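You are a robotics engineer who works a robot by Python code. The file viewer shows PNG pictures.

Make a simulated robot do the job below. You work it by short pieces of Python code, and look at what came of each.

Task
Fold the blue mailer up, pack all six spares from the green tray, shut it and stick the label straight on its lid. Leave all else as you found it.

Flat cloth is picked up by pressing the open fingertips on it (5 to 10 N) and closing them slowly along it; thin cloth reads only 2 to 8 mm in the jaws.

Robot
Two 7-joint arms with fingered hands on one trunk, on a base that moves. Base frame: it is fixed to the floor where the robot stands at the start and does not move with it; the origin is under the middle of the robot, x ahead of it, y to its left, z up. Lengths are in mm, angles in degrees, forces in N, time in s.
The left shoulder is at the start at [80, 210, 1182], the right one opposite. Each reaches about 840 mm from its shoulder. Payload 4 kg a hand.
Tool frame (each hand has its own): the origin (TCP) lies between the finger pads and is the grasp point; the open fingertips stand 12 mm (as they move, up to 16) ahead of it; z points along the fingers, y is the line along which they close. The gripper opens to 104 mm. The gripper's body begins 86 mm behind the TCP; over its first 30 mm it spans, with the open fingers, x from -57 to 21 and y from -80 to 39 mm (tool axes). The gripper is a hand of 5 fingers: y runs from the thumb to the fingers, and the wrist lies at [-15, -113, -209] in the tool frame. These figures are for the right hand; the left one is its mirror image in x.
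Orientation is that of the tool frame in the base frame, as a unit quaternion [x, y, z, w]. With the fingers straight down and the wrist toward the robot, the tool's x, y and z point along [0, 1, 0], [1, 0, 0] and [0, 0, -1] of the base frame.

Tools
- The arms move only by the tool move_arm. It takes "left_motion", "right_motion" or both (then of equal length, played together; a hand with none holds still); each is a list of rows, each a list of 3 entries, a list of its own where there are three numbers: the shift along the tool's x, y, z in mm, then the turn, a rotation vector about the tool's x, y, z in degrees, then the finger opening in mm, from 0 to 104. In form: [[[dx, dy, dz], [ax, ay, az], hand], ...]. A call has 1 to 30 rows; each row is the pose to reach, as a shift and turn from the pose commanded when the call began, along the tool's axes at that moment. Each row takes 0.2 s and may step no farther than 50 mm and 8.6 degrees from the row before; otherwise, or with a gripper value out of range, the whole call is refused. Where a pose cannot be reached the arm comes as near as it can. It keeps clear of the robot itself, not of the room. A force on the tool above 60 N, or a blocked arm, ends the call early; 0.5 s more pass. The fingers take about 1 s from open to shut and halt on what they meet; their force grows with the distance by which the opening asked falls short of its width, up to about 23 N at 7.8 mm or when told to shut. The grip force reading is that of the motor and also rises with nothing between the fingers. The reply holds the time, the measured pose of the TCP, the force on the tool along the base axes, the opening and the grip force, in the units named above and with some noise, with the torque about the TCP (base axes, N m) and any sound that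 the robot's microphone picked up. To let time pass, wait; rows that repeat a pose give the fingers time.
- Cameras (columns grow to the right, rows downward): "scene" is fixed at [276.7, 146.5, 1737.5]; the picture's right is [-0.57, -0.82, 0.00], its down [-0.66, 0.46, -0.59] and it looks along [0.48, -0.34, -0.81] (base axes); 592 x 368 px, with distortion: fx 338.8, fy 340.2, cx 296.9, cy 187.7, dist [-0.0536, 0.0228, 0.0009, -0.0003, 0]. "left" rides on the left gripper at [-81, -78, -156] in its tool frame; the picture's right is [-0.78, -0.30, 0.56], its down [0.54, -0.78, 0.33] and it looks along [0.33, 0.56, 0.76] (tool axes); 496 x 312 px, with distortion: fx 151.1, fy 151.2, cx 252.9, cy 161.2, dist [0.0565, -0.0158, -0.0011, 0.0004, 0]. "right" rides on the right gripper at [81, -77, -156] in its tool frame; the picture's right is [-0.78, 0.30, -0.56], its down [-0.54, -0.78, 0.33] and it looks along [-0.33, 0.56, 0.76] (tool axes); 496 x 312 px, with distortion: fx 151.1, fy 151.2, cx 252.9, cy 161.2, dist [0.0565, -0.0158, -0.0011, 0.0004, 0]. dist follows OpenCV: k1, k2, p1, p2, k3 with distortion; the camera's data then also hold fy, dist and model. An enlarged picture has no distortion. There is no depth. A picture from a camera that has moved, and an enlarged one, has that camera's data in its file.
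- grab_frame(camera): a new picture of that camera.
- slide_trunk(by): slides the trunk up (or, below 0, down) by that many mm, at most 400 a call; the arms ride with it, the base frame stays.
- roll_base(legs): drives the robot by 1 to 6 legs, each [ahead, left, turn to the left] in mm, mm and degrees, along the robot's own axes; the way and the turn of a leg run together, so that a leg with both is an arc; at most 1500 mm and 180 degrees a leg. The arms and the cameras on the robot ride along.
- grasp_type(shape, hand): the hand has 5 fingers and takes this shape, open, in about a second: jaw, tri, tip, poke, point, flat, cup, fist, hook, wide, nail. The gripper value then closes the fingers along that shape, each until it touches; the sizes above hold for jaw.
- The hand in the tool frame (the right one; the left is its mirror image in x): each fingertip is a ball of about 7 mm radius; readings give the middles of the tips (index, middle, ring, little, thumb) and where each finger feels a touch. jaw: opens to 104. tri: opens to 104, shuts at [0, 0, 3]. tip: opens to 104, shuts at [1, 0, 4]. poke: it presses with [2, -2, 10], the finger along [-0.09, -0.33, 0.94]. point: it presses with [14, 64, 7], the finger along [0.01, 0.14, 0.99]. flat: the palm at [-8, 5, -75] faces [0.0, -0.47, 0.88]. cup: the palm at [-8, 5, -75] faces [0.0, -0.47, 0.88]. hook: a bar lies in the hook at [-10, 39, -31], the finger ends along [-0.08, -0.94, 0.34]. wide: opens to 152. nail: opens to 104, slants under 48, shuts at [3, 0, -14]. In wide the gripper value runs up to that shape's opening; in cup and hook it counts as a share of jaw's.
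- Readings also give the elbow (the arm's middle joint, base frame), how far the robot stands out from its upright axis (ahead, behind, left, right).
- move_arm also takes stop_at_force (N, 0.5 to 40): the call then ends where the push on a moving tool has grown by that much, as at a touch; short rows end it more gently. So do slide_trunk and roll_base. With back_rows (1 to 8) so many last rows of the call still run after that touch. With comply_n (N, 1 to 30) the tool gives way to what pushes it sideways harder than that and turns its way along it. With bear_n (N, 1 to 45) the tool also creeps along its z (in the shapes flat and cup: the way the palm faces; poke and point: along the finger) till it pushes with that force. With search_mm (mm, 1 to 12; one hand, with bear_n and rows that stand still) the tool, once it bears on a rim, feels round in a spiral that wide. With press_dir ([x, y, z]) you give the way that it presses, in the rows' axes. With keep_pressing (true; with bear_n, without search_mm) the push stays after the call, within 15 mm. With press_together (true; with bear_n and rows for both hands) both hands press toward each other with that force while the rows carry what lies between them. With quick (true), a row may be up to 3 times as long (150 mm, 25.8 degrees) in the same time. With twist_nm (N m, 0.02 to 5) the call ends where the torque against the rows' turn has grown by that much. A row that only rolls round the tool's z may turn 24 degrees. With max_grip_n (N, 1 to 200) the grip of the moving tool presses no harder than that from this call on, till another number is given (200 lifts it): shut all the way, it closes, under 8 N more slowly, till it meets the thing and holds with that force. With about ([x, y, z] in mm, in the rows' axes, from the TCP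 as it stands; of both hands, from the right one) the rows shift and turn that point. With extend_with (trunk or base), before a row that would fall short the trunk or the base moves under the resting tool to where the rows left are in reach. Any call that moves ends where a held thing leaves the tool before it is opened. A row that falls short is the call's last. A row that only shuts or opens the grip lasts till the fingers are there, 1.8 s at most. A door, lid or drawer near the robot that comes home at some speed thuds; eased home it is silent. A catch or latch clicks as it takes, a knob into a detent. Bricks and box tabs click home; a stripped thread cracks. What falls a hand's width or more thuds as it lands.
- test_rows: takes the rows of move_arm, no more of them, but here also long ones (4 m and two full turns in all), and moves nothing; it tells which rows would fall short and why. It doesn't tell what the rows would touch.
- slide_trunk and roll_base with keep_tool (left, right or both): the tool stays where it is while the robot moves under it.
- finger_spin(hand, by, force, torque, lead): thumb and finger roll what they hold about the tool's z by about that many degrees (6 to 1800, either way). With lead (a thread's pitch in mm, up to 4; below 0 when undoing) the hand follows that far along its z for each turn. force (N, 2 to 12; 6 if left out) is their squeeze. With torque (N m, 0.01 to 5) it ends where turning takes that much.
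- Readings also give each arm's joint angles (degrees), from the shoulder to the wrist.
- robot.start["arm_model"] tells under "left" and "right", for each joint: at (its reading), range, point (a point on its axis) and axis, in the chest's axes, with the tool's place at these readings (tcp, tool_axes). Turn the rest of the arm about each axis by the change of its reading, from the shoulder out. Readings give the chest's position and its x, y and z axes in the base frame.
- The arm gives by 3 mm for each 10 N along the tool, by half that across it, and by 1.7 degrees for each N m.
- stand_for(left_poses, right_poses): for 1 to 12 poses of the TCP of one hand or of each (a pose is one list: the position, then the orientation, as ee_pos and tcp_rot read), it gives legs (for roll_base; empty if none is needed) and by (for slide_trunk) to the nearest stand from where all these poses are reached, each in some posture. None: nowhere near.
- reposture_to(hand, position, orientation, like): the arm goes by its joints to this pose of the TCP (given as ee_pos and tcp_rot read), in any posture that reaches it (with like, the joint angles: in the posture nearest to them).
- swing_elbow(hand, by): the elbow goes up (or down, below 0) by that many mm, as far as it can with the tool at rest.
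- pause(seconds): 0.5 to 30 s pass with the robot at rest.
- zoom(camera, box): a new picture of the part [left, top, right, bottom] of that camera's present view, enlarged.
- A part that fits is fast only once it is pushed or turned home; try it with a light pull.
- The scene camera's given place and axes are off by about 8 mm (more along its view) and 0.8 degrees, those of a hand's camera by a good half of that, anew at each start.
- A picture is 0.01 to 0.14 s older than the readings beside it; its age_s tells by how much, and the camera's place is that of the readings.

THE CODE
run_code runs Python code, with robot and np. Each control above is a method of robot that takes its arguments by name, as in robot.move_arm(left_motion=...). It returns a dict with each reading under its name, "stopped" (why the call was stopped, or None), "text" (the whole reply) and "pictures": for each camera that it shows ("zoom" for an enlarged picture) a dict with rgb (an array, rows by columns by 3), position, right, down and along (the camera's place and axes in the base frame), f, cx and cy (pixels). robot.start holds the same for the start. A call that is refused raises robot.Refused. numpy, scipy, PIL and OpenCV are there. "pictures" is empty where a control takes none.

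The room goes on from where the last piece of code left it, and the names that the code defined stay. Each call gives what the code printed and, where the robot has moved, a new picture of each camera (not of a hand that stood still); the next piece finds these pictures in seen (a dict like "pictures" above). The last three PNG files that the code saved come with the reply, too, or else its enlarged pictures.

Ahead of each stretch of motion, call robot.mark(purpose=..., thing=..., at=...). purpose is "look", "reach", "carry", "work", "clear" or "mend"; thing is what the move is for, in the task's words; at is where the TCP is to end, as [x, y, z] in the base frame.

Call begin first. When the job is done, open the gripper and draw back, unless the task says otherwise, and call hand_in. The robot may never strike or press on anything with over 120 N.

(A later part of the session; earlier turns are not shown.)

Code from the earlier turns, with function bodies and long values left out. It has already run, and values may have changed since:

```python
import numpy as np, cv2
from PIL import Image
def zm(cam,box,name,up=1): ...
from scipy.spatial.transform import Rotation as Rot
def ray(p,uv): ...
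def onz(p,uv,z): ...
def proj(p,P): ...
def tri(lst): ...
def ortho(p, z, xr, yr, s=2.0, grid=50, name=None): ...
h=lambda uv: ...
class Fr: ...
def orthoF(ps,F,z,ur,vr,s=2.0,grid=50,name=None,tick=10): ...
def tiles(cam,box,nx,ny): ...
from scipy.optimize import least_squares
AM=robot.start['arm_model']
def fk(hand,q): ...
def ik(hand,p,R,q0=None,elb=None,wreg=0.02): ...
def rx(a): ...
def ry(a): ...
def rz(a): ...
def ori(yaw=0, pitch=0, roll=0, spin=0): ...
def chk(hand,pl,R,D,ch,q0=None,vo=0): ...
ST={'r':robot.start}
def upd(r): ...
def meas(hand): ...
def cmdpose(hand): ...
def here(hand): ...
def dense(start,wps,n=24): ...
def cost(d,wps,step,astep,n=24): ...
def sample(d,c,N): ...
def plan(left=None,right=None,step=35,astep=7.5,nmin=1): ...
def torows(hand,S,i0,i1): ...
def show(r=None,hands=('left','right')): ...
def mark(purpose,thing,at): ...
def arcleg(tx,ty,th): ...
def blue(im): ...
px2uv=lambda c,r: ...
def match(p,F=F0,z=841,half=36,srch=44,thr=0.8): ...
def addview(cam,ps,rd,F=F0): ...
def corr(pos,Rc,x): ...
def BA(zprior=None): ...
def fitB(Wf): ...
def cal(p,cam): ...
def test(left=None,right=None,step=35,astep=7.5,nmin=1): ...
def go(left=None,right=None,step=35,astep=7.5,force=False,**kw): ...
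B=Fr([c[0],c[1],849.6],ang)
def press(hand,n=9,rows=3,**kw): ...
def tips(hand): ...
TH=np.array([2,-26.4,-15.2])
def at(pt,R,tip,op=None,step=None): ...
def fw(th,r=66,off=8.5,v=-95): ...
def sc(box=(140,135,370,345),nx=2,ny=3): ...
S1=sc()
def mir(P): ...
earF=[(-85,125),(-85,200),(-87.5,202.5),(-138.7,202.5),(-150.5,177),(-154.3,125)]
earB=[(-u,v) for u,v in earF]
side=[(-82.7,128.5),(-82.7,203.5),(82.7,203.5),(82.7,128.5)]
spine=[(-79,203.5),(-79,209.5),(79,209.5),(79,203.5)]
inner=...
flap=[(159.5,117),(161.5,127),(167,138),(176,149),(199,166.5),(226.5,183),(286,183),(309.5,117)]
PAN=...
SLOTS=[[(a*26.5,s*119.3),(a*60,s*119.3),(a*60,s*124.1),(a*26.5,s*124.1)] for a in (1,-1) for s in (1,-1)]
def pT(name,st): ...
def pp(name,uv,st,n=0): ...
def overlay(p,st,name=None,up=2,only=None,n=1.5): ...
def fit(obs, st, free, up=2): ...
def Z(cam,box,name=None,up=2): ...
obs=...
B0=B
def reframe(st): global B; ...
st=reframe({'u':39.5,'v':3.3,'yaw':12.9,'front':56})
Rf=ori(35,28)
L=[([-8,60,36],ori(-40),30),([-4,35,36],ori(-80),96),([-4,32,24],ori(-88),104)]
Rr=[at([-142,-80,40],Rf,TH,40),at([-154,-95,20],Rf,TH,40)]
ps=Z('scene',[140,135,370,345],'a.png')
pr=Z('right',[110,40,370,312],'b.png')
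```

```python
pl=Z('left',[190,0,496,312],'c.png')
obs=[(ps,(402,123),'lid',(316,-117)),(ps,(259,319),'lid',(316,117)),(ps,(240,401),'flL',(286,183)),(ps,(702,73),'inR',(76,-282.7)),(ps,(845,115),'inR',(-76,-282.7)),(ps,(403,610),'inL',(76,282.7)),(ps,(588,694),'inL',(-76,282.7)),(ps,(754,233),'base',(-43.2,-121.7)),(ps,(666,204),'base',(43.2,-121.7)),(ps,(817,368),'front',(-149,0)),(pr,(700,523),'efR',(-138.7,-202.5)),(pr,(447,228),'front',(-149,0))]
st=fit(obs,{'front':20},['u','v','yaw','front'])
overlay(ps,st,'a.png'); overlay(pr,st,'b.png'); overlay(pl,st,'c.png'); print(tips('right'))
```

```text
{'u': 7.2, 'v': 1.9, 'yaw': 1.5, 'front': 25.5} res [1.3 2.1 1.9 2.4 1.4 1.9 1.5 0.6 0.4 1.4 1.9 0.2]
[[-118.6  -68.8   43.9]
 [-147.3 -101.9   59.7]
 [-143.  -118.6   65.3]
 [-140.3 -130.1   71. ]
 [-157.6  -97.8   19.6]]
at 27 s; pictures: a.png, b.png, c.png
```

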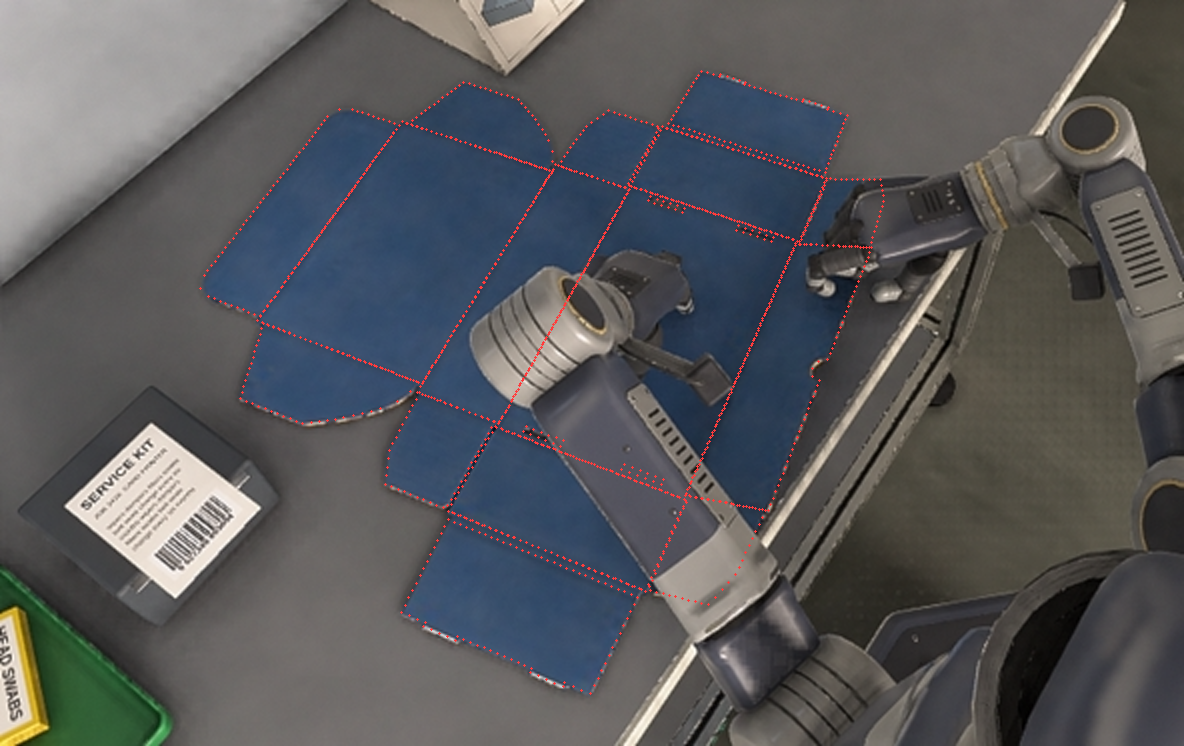

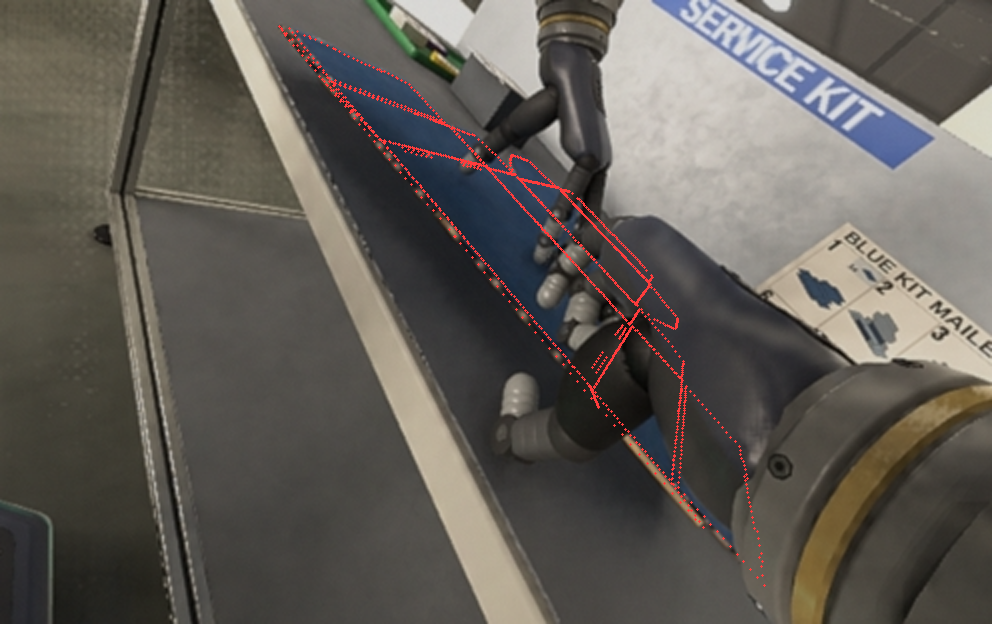

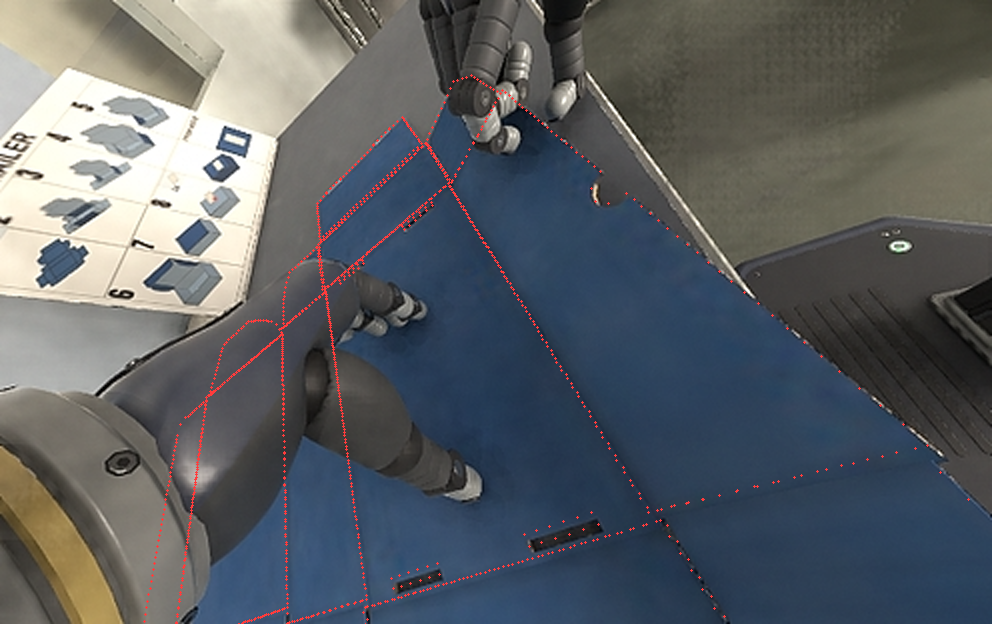

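```python
st=reframe(st)
mark('work','blue mailer',[0,30,14])
r=go(left=[([0,30,17],ori(-90),104)],step=10,quiet=True)
r=press('left',24,rows=4)
Rf=ori(33,28)
W=[at(fw(t,r=65,v=-95),Rf,TH,40,12) for t in range(25,126,10)]
mark('work','blue mailer front wall',W[-1][0])
r=go(right=W,hold=4)
print(tips('right'), r['right_moment'])
ps=Z('scene',[140,135,370,345],'a.png'); pl=Z('left',[190,0,496,312],'c.png')
overlay(ps,dict(st,front=125),'a.png'); overlay(pl,dict(st,front=125),'c.png');
```

```text
t=29.6 stopped=None
 left: p=[1.6, 29.9, 12.0] F=[-2.0, 3.1, 23.1] gap=97.8 grip=0.1 q=[-1, 26, -10, 82, 38, -89, -59] elb=[-236.0, 272.0, 105.0]
  | left_mean force: [-1.93, 1.1, 14.22]
  | left_still pressing with: 24
  | left_touch: [-, [7.2, 60.4, 11.0], -, -, [-0.1, -60.4, 8.1]]
  | right_mean force: [-0.14, -0.19, 0.09]
  | left joints allow a turn about the tool's z of: [130.0, -230.0]
t=34.0 stopped=None
 left: p=[0.9, 32.6, 12.2] F=[-3.0, 6.5, 24.8] gap=97.0 grip=0.1 q=[-1, 26, -10, 82, 39, -89, -60] elb=[-236.0, 272.0, 105.0]
 right: p=[-25.1, -81.2, 59.3] F=[-1.3, -0.8, 3.2] gap=40.0 grip=0.0 q=[62, 10, -63, 103, 55, -60, -49] elb=[-458.0, -153.0, 86.0]
  | left_mean force: [-5.61, 3.58, 24.75]
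  | left_still pressing with: 24
  | left_touch: [-, [8.2, 62.8, 10.7], -, -, [-2.0, -63.9, 8.0]]
  | right_mean force: [-1.75, -0.91, 1.97]
  | right_touch: [-, -, -, -, [1.2, -22.1, -7.6]]
  | right joints allow a turn about the tool's z of: [140.0, -190.0]
[[ -11.8  -70.5   83.6]
 [ -41.7 -102.3   99.7]
 [ -38.  -119.2  105.3]
 [ -35.8 -130.8  111. ]
 [ -54.   -95.4   59.7]] [-0.05, 0.04, -0.05]
at 35 s; pictures: scene, right, left, a.png, c.png
```

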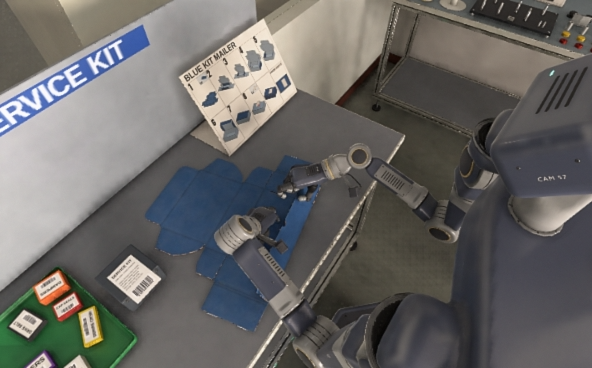

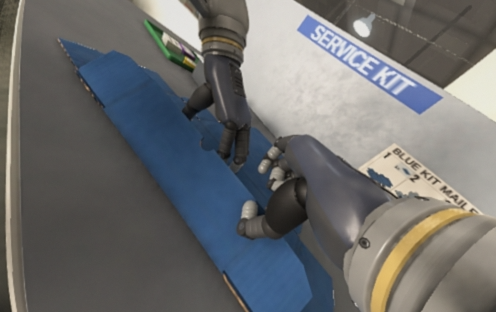

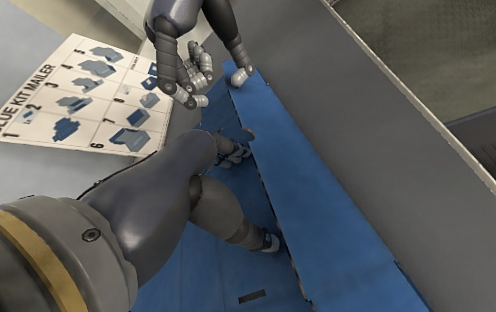

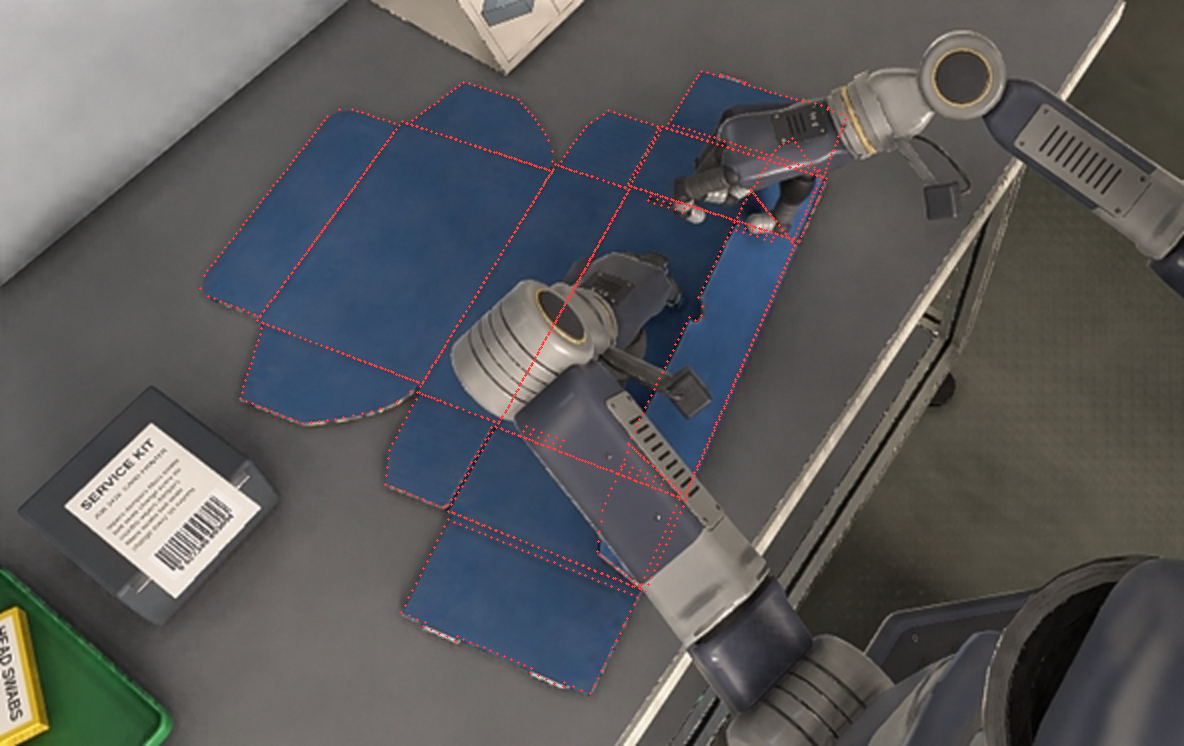

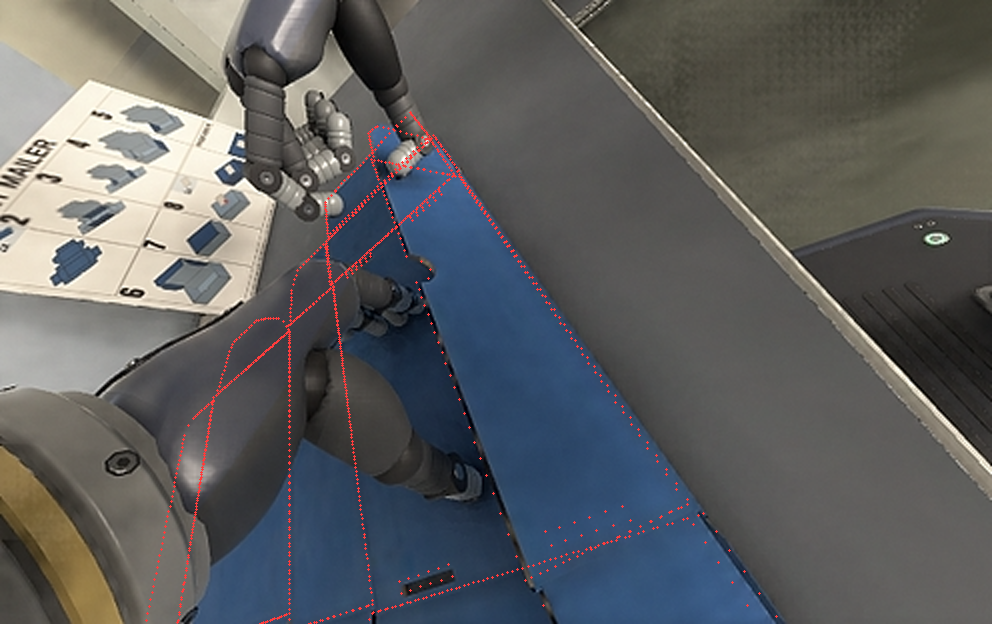

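```python
W=[at(fw(t,r=66,v=-97),Rf,TH,40,16) for t in (110,95,80)]+[at([-106,-115,100],Rf,TH,40,25)]
mark('clear','blue mailer front wall',W[-1][0])
r=go(right=W)
ps=Z('scene',[140,135,370,345],'a.png'); pl=Z('left',[190,0,496,312],'c.png')
overlay(ps,dict(st,front=90),'a.png'); overlay(pl,dict(st,front=90),'c.png');
```

```text
t=37.4 stopped=None
 left: p=[0.6, 29.4, 12.7] F=[-2.5, 4.8, 24.7] gap=94.8 grip=0.1 q=[-1, 26, -10, 82, 39, -89, -60] elb=[-236.0, 272.0, 105.0]
 right: p=[-77.1, -100.9, 99.7] F=[-0.4, -0.0, -0.3] gap=40.3 grip=0.0 q=[70, 1, -57, 115, 55, -77, -53] elb=[-468.0, -105.0, 82.0]
  | left_still pressing with: 24
  | left_touch: [-, [6.9, 62.7, 11.5], -, -, [-3.3, -64.4, 7.7]]
  | right joints allow a turn about the tool's z of: [160.0, -210.0]
at 38 s; pictures: scene, right, a.png, c.png
```

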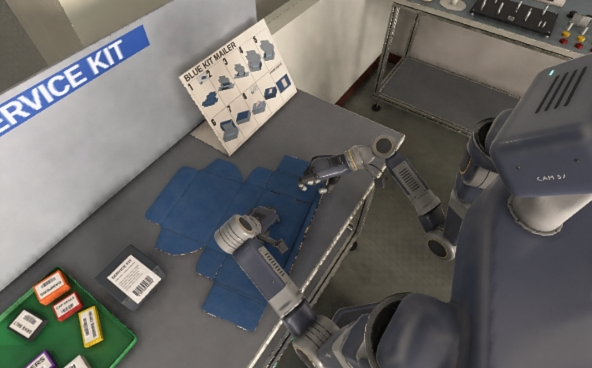

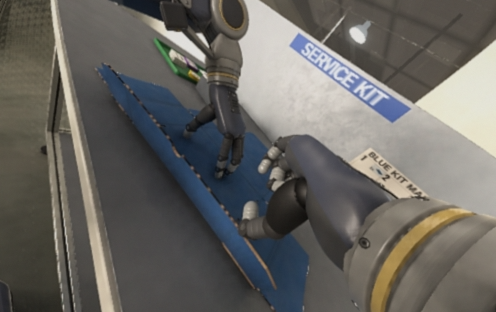

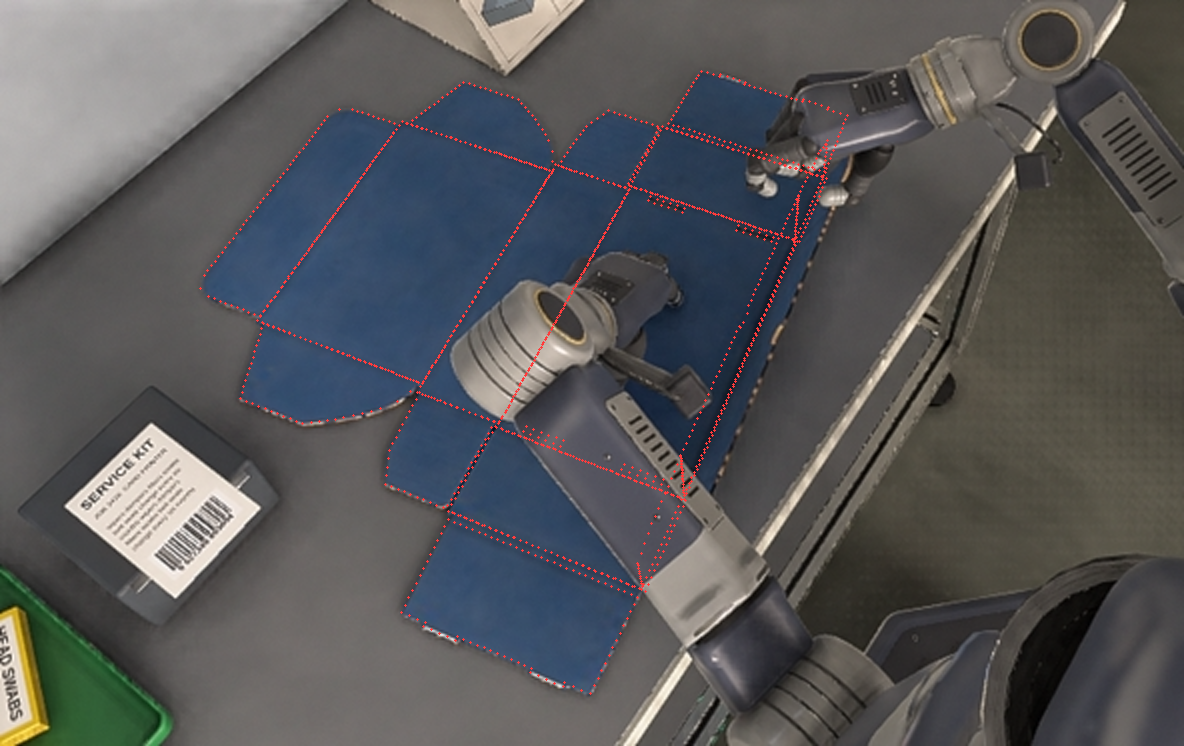

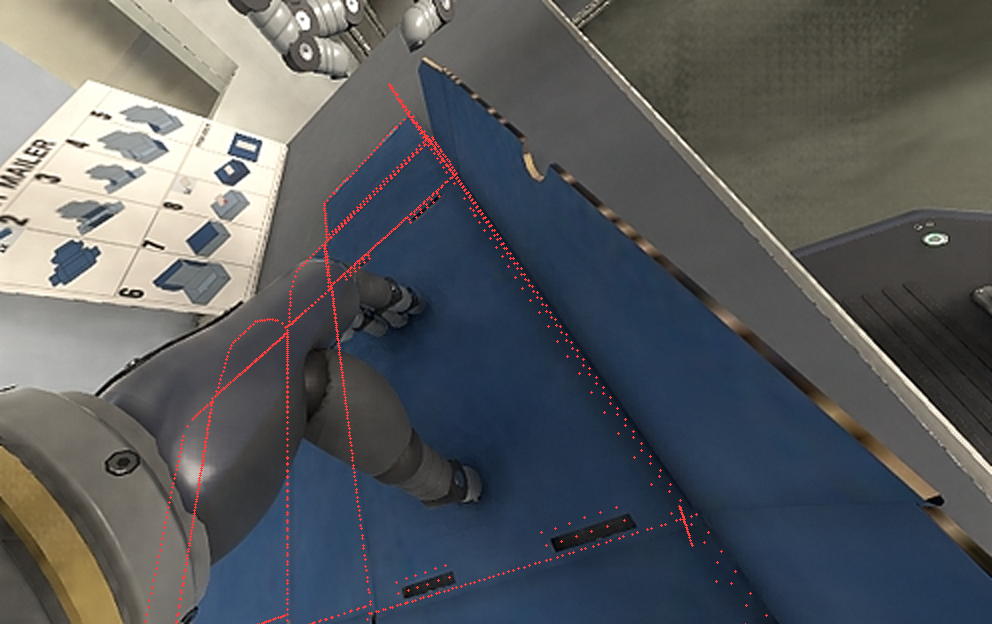

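```python
pr=Z('right',[60,40,370,312],'b.png')
obs=[(ps,(402,123),'lid',(316,-117)),(ps,(259,319),'lid',(316,117)),(ps,(702,73),'inR',(76,-282.7)),(ps,(403,610),'inL',(76,282.7)),(ps,(588,694),'inL',(-76,282.7)),(ps,(666,204),'base',(43.2,-121.7)),(pl,(940,500),'front',(-156.4,125)),(pl,(553,167),'front',(-156.4,10)),(pl,(593,533),'base',(-43.2,121.7))]
s2=fit(obs,{'front':60},['u','v','yaw','front'])
overlay(ps,s2,'a.png'); overlay(pl,s2,'c.png'); overlay(pr,s2,'b.png');
```

```text
{'u': -0.8, 'v': 1.3, 'yaw': -0.3, 'front': 64.2} res [1.5 1.7 0.8 2.9 1.  1.7 1.7 1.8 3.7]
at 40 s; pictures: a.png, c.png, b.png
```

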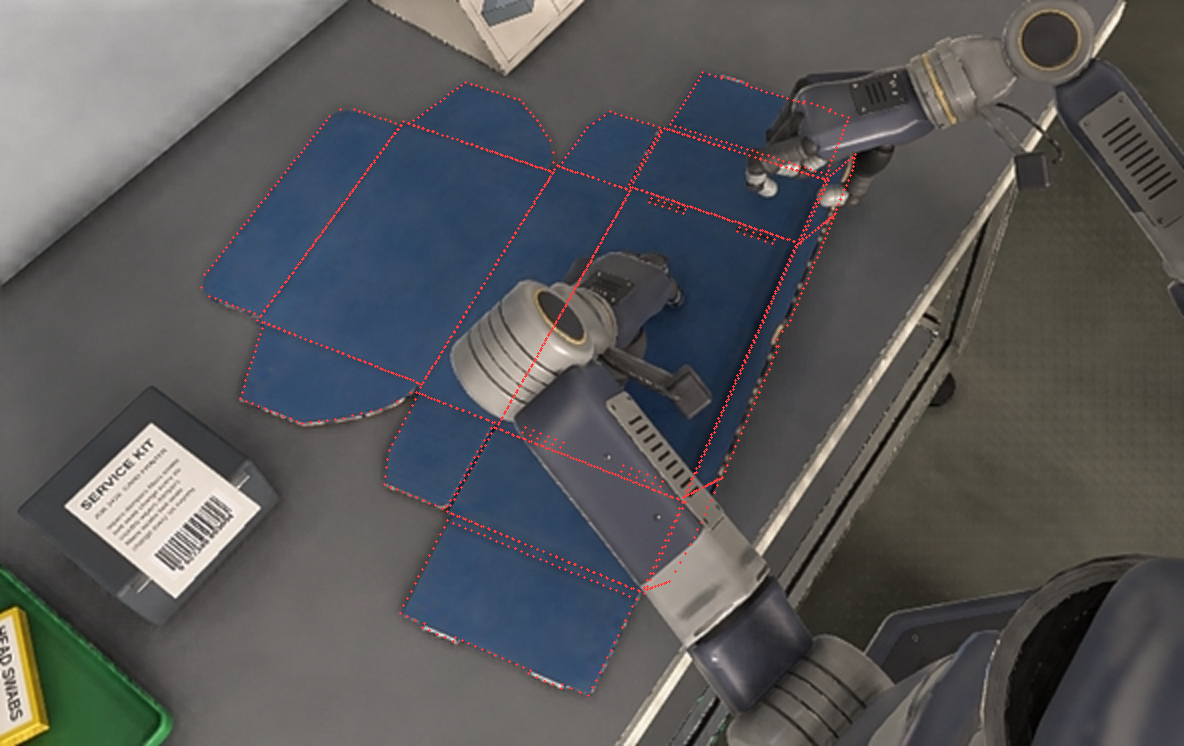

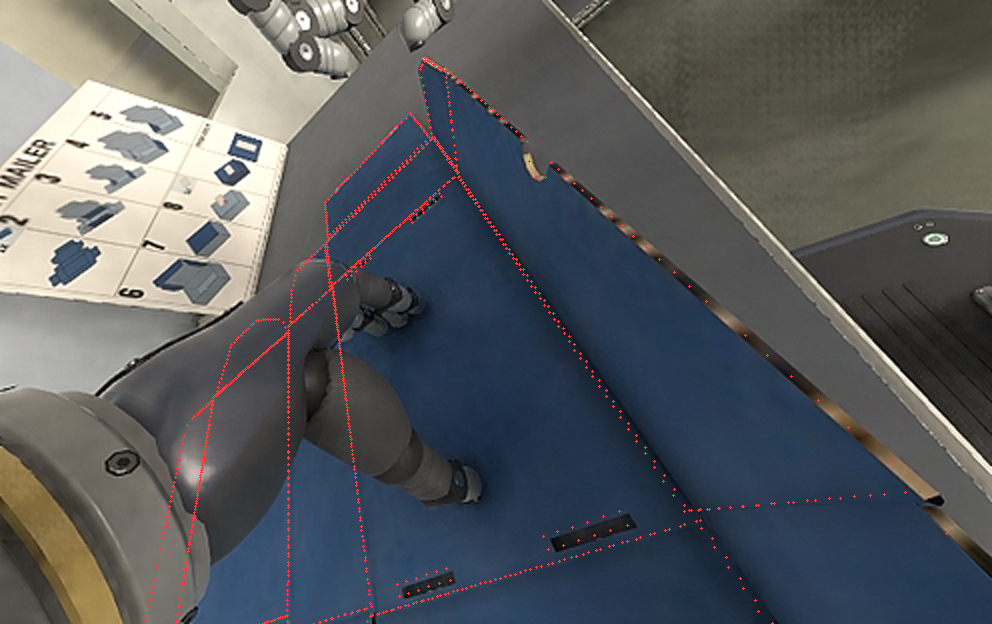

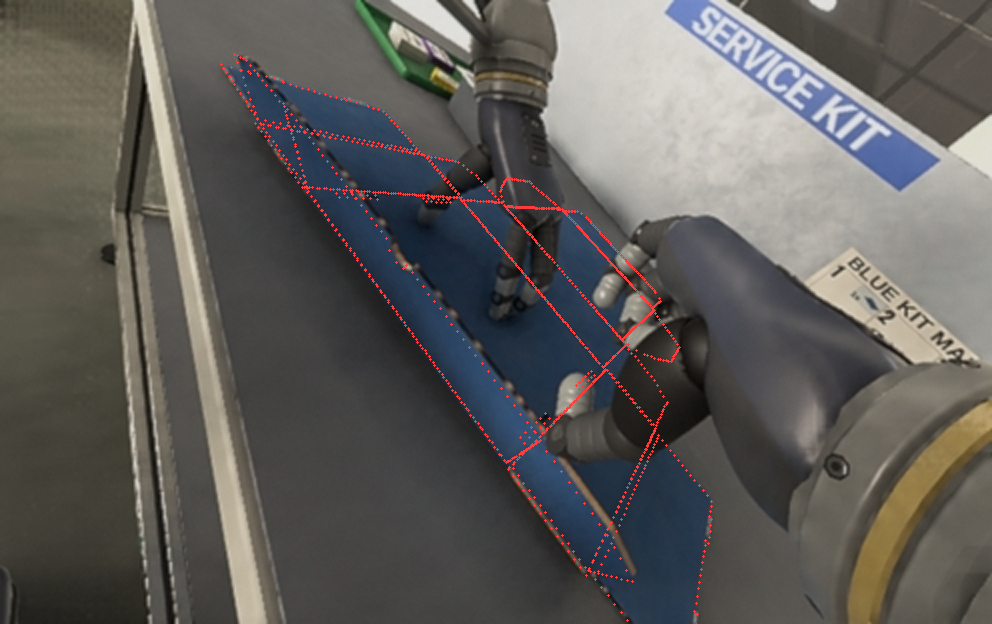

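```python
st=reframe(s2); print(B0.l(B.o),B.ang-B0.ang, B.l([*ST['r']['robot x, y, heading'][:2],0]))
def conv(F,w):
    # waypoint given in frame F -> present box frame
    return (B.l(F.w(w[0])), None if w[1] is None else B.R.T@F.R@w[1])+tuple(w[2:])
def chestT():
    r=ST['r']; return np.array(r['chest position']),np.array(r['chest axes']).T
def ikB(hand,p,R,stand=None,q0=None,F=None):
    F=F or B
    if stand is None: c,Rc=chestT()
    else: c=np.r_[B0.w([stand[0],stand[1],0])[:2],stand[3]]; Rc=rz(B0.ang+stand[2])
    pc=Rc.T@(F.w(p)-c); RR=Rc.T@F.R@R
    best=None
    for q in ([q0] if q0 is not None else [ST['r'][hand+'_joint angles'],[30,40,-60,90,60,-70,-40],[0,30,0,100,0,-60,0]]):
        r=ik(hand,pc,RR,q); rg=np.array(AM[hand]['range']); mg=np.minimum(r[0]-rg[:,0],rg[:,1]-r[0]).min()
        cst=r[1]+3*r[2]-0.02*min(mg,25)
        if best is None or cst<best[0]-0.05: best=(cst,r,mg)
    _,r,mg=best
    return f"err {r[1]:.0f}/{r[2]:.0f} mg {mg:.0f} q {r[0].round(0).astype(int).tolist()} wristC {r[3][5].round(0).astype(int).tolist()} elbC {r[3][3].round(0).astype(int).tolist()}"
for (cu,cv,yw) in ((-10,35,-4),(0,30,0),(10,30,0)):
    T=Fr(B0.w([cu,cv,0]),B0.ang+yw)
    for pit in (12,0):
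        L=[([-10,30,90],ori(-70),90),([-85,28,115],ori(-15,pit),60),([-92,25,50],ori(0,pit),50),conv(T,([-92,25,115],rx(-11)@ori(0,pit),0)),conv(T,([-92,25,50],ori(0,pit),0))]
        print(cu,cv,yw,pit,test(left=L))
    Rq=ori(85,13); print('   right flat',ikB('right',np.array([172,-110,14])-Rq@[8,106,-22],Rq,F=T))
    print('   left hold',ikB('left',[-16,45,12],ry(-30)@ori(-90),F=T))
```

```text
[44.995942   7.8196533  0.       ] 14.100000000000001 [-476.18056071  108.30788545 -849.6       ]
-10 35 -4 12 (True, '17 rows: every row is in reach')
-10 35 -4 0 (True, '17 rows: every row is in reach')
   right flat err 0/0 mg 26 q [26, 55, -45, 28, 87, -79, -98] wristC [581, -346, -236] elbC [286, -326, -182]
   left hold err 0/0 mg 32 q [4, 1, -7, 108, 38, -83, -97] wristC [340, 199, -181] elbC [65, 212, -300]
0 30 0 12 (True, '17 rows: every row is in reach')
0 30 0 0 (True, '17 rows: every row is in reach')
   right flat err 1/1 mg 1 q [14, 66, -31, 3, 81, -81, -112] wristC [613, -339, -234] elbC [333, -285, -138]
   left hold err 0/0 mg 36 q [2, 1, -8, 108, 35, -79, -92] wristC [339, 186, -181] elbC [64, 213, -300]
10 30 0 12 (True, '17 rows: every row is in reach')
10 30 0 0 (True, '17 rows: every row is in reach')
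   right flat err 5/2 mg 1 q [14, 66, -30, 3, 80, -80, -112] wristC [615, -336, -231] elbC [335, -284, -137]
   left hold err 0/0 mg 36 q [4, 3, -9, 106, 35, -79, -92] wristC [349, 186, -182] elbC [74, 213, -301]
at 44 s; pictures: scene
```

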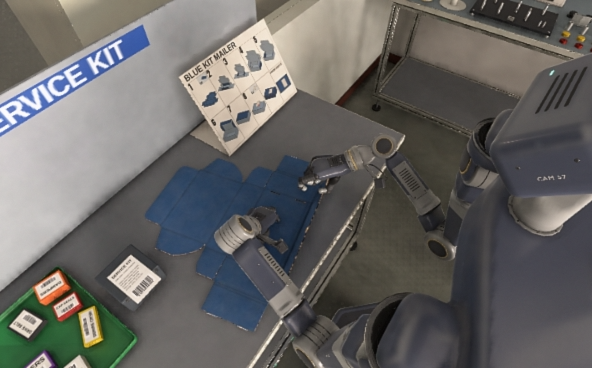

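```python
T=Fr(B0.w([-12,35,0]),B0.ang-4)
Rp=ori(0,20)
L=[([-5,30,70],ori(-75),90),([-70,28,112],ori(-35,10),66),([-118,25,92],ori(-3,19),52),([-101,25,42],Rp,46,22)]
Rr=[([-70,-190,130],ori(40,22),60),conv(T,([110,-340,110],ori(70,13),104))]
print(test(L,Rr))
mark('reach','blue mailer front wall',L[-1][0])
r=go(L,Rr)
r=upd(robot.grasp_type(shape='flat',hand='right')); print(r['right_fingertips'])
r=go(left=[([-101,25,42],None,0)],hold=2); print(r['left_fingertips'])
ps=Z('scene',[140,100,420,345],'a.png')
```

```text
(True, '15 rows: every row is in reach')
t=50.5 stopped=None
 left: p=[-101.1, 25.6, 38.3] F=[0.1, 0.4, -0.1] gap=46.2 grip=0.1 q=[-33, 3, -29, 107, -53, -91, 65] elb=[-342.0, 304.0, 82.0]
 right: p=[-49.5, -317.6, 106.6] F=[-0.1, -0.3, 0.1] gap=102.9 grip=0.0 q=[59, 52, -47, 69, 86, -92, -70] elb=[-396.0, -334.0, 187.0]
  | left joints allow a turn about the tool's z of: [300.0, -40.0]
  | right joints allow a turn about the tool's z of: [140.0, -110.0]
[[10.9, 92.8, -20.5], [-10.6, 100.2, -13.5], [-32.4, 89.9, -15.6], [-56.1, 65.6, -26.4], [47.5, 54.0, -47.0]]
t=52.9 stopped=None
 left: p=[-100.6, 25.7, 43.1] F=[0.3, -1.9, 1.1] gap=0.1 grip=1.1 q=[-33, 3, -28, 107, -53, -91, 64] elb=[-342.0, 305.0, 81.0]
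 right: p=[-49.5, -317.2, 106.5] F=[-1.0, 0.2, 0.6] gap=0.0 grip=0.2 q=[58, 52, -47, 69, 86, -92, -70] elb=[-396.0, -334.0, 187.0]
  | left_mean force: [0.12, -0.03, -0.14]
  | left_touch: [-, [11.1, 0.5, 5.7], -, -, [0.6, -2.5, 2.0]]
  | right_mean force: [-0.07, -0.12, -0.42]
  | left joints allow a turn about the tool's z of: [300.0, -150.0]
[[-5.5, 7.0, 4.5], [11.3, 6.1, 4.7], [26.8, 6.1, 0.0], [43.5, 6.5, -11.8], [0.3, -10.0, 3.6]]
at 53 s; pictures: scene, right, left, a.png
```

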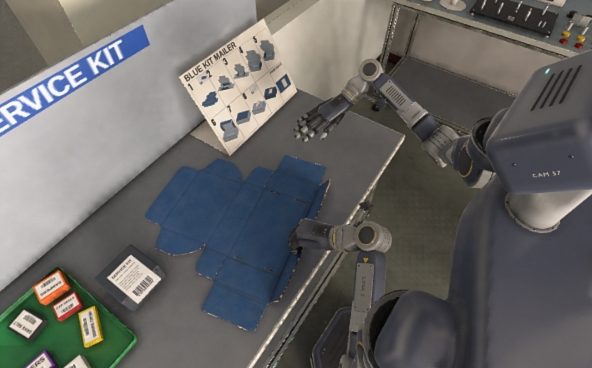

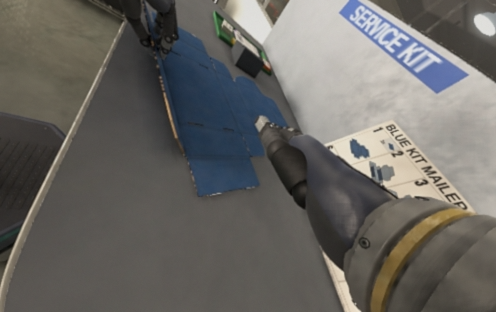

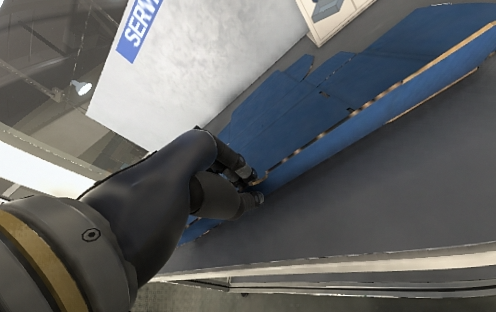

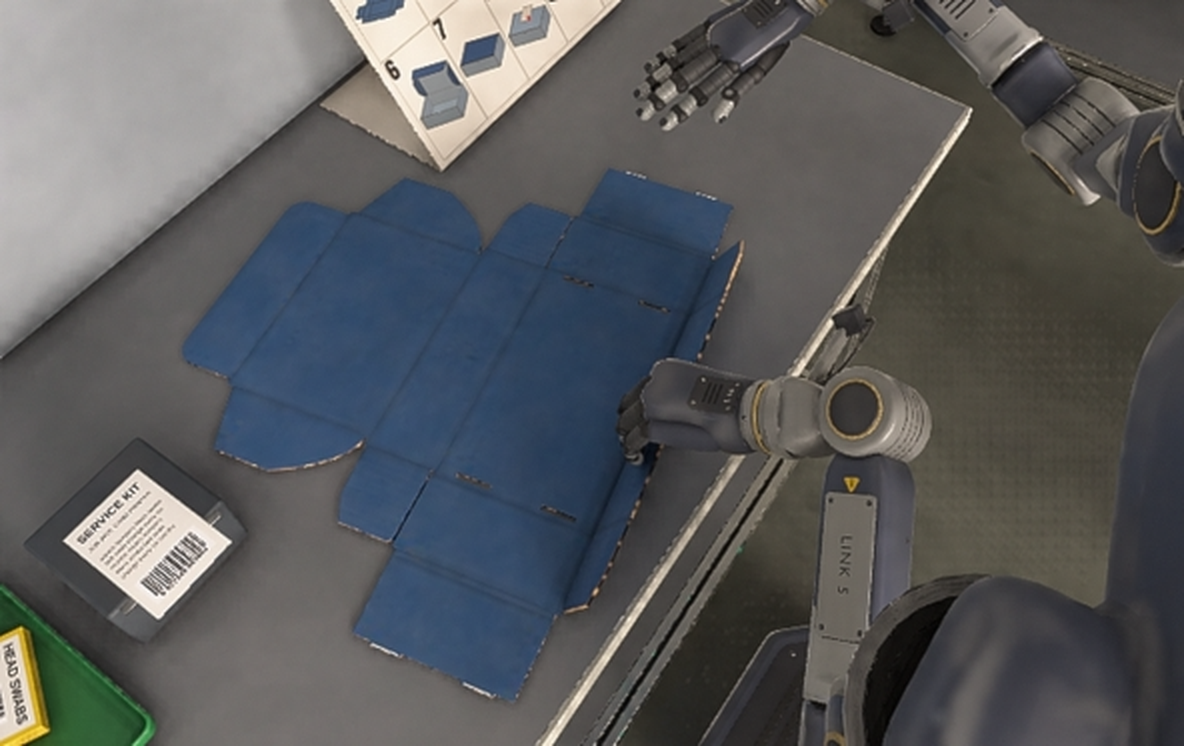

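```python
g=robot.grab_frame(camera='scene'); print([ (k,g[k]) for k in g if 'grip' in k or 'gap' in k])
p0,R0,_=here('left')
Rl=rx(-13)@ori(0,18)
Tm=Fr((B.o+T.o)/2,(B.ang+T.ang)/2)
L=[(p0+[-6,4,22],rx(-3)@R0,0),conv(Tm,([-96,35,100],rx(-9)@ori(0,19),0)),conv(T,([-92,38,133],Rl,0))]
mark('carry','blue mailer',L[-1][0])
r=go(left=L,step=16,astep=3,hold=1)
ps=Z('scene',[140,100,420,345],'a.png'); pr=Z('right',[40,0,330,260],'b.png')
```

```text
[]
t=55.8 stopped=None
 left: p=[-126.1, 104.9, 129.3] F=[-0.5, 0.3, -1.5] gap=0.1 grip=23.0 q=[-24, -22, -10, 144, -20, -68, 33] elb=[-451.0, 380.0, 112.0]
 right: p=[-49.4, -317.1, 106.6] F=[0.0, -0.4, -0.4] gap=0.0 grip=0.1 q=[58, 52, -47, 69, 86, -92, -70] elb=[-396.0, -334.0, 187.0]
  | left_touch: [[-12.7, 1.1, 4.4], [10.6, -1.1, 4.2], [26.7, -2.1, 0.0], [42.2, -4.6, -12.3], [-4.2, -2.9, 2.9]]
  | left joints allow a turn about the tool's z of: [90.0, -40.0]
at 56 s; pictures: scene, left, a.png, b.png
```

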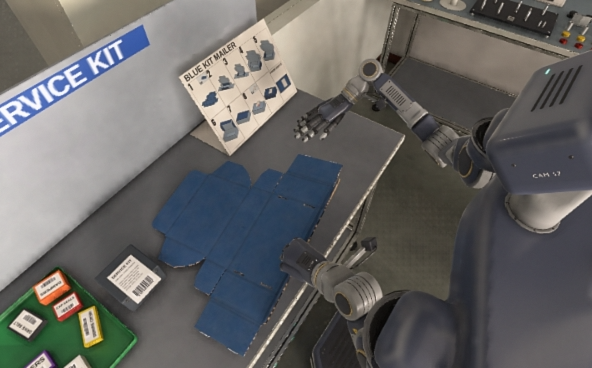

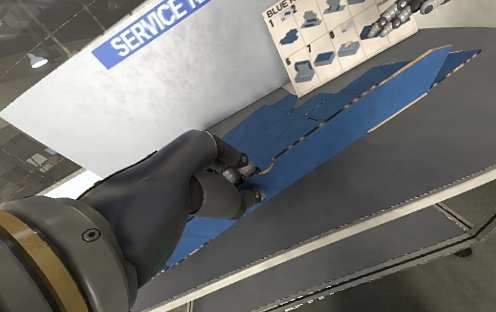

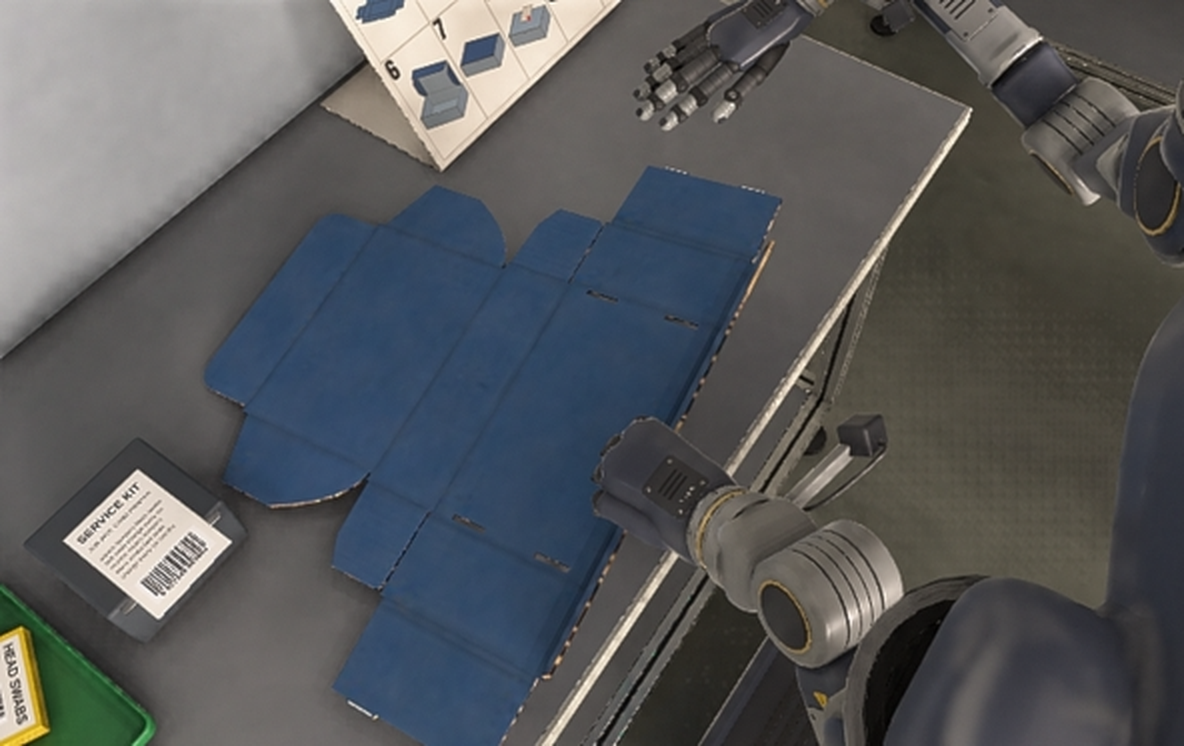

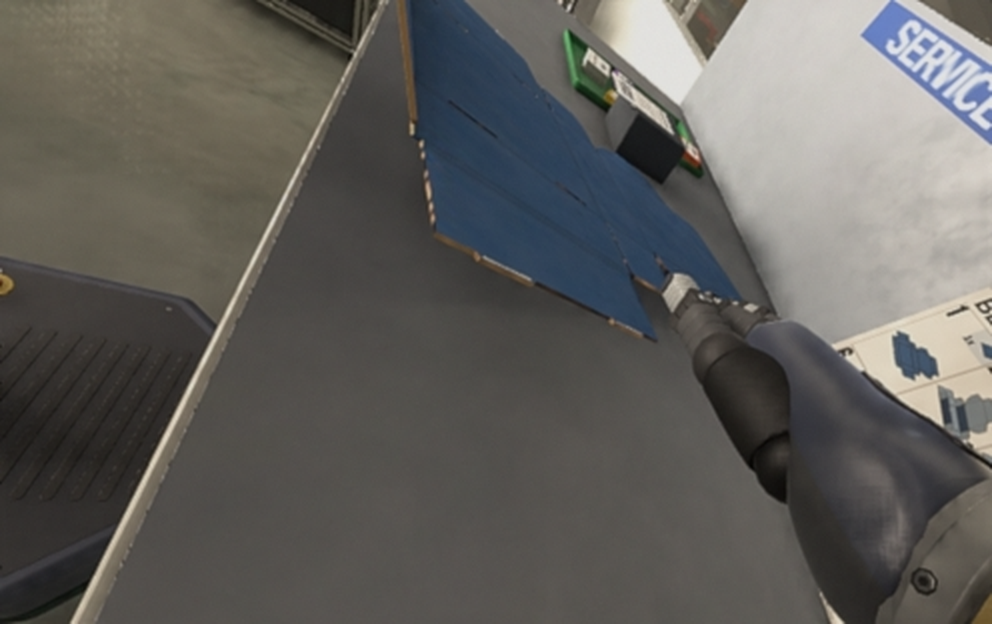

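```python
pl=Z('left',[230,20,496,230],'c.png')
obs=[(ps,(378,224),'lid',(316,-117)),(ps,(246,411),'lid',(316,117)),(ps,(225,483),'flL',(286,183)),(ps,(435,186),'flR',(286,-183)),(ps,(650,167),'inR',(76,-282.7)),(ps,(781,198),'inR',(-76,-282.7)),(ps,(333,687),'inL',(76,282.7)),(ps,(680,321),'base',(-43.2,-121.7)),(ps,(601,296),'base',(43.2,-121.7)),(ps,(469,522),'base',(43.2,121.7)),(ps,(552,562),'base',(-43.2,121.7)),(ps,(772,243),'efR',(-138.7,-202.5)),(ps,(505,265),'lid',(156.4,-117)),(ps,(370,475),'lid',(156.4,117)),(pr,(436,235),'inR',(-76,-282.7)),(pr,(657,341),'inR',(76,-282.7)),(pr,(412,122),'efR',(-87.5,-202.5))]
s3=fit(obs,{'front':64,'u':-30,'v':50,'w':70,'yaw':-10,'tilt':8,'roll':-12},['u','v','w','yaw','tilt','roll','front','back','lid','tuck'][:-1])
overlay(ps,s3,'a.png'); overlay(pr,s3,'b.png'); overlay(pl,s3,'c.png')
for k,uv in (('back',(150,-110)),('ebR',(138,-202)),('flR',(226,-183)),('flR',(286,-183)),('lid',(250,-60)),('tuck',(385,96)),('inL',(76,282)),('inR',(76,-282)),('base',(0,0)),('base',(-81,0))): print(k,uv,B0.l(B.w(pp(k,uv,s3))).round(0))
```

```text
{'u': -40.6, 'v': 59.2, 'w': 70.5, 'yaw': -6.9, 'tilt': 12.7, 'roll': -7.3, 'front': 60.5, 'back': 7.0, 'lid': -4.1} res [3.4 1.  1.4 2.  1.3 2.3 1.  2.5 2.7 2.3 0.9 2.4 2.7 3.8 3.7 2.5 4.9]
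back (150, -110) [154. -33.  61.]
ebR (138, -202) [ 156. -125.   73.]
flR (226, -183) [240. -95.  57.]
flR (286, -183) [298. -87.  47.]
lid (250, -60) [244.  29.  38.]
tuck (385, 96) [353. 200.  -4.]
inL (76, 282) [ 22. 341.  20.]
inR (76, -282) [ 108. -212.   90.]
base (0, 0) [-9. 55. 72.]
base (-81, 0) [-87.  45.  90.]
at 56 s; pictures: a.png, b.png, c.png
```

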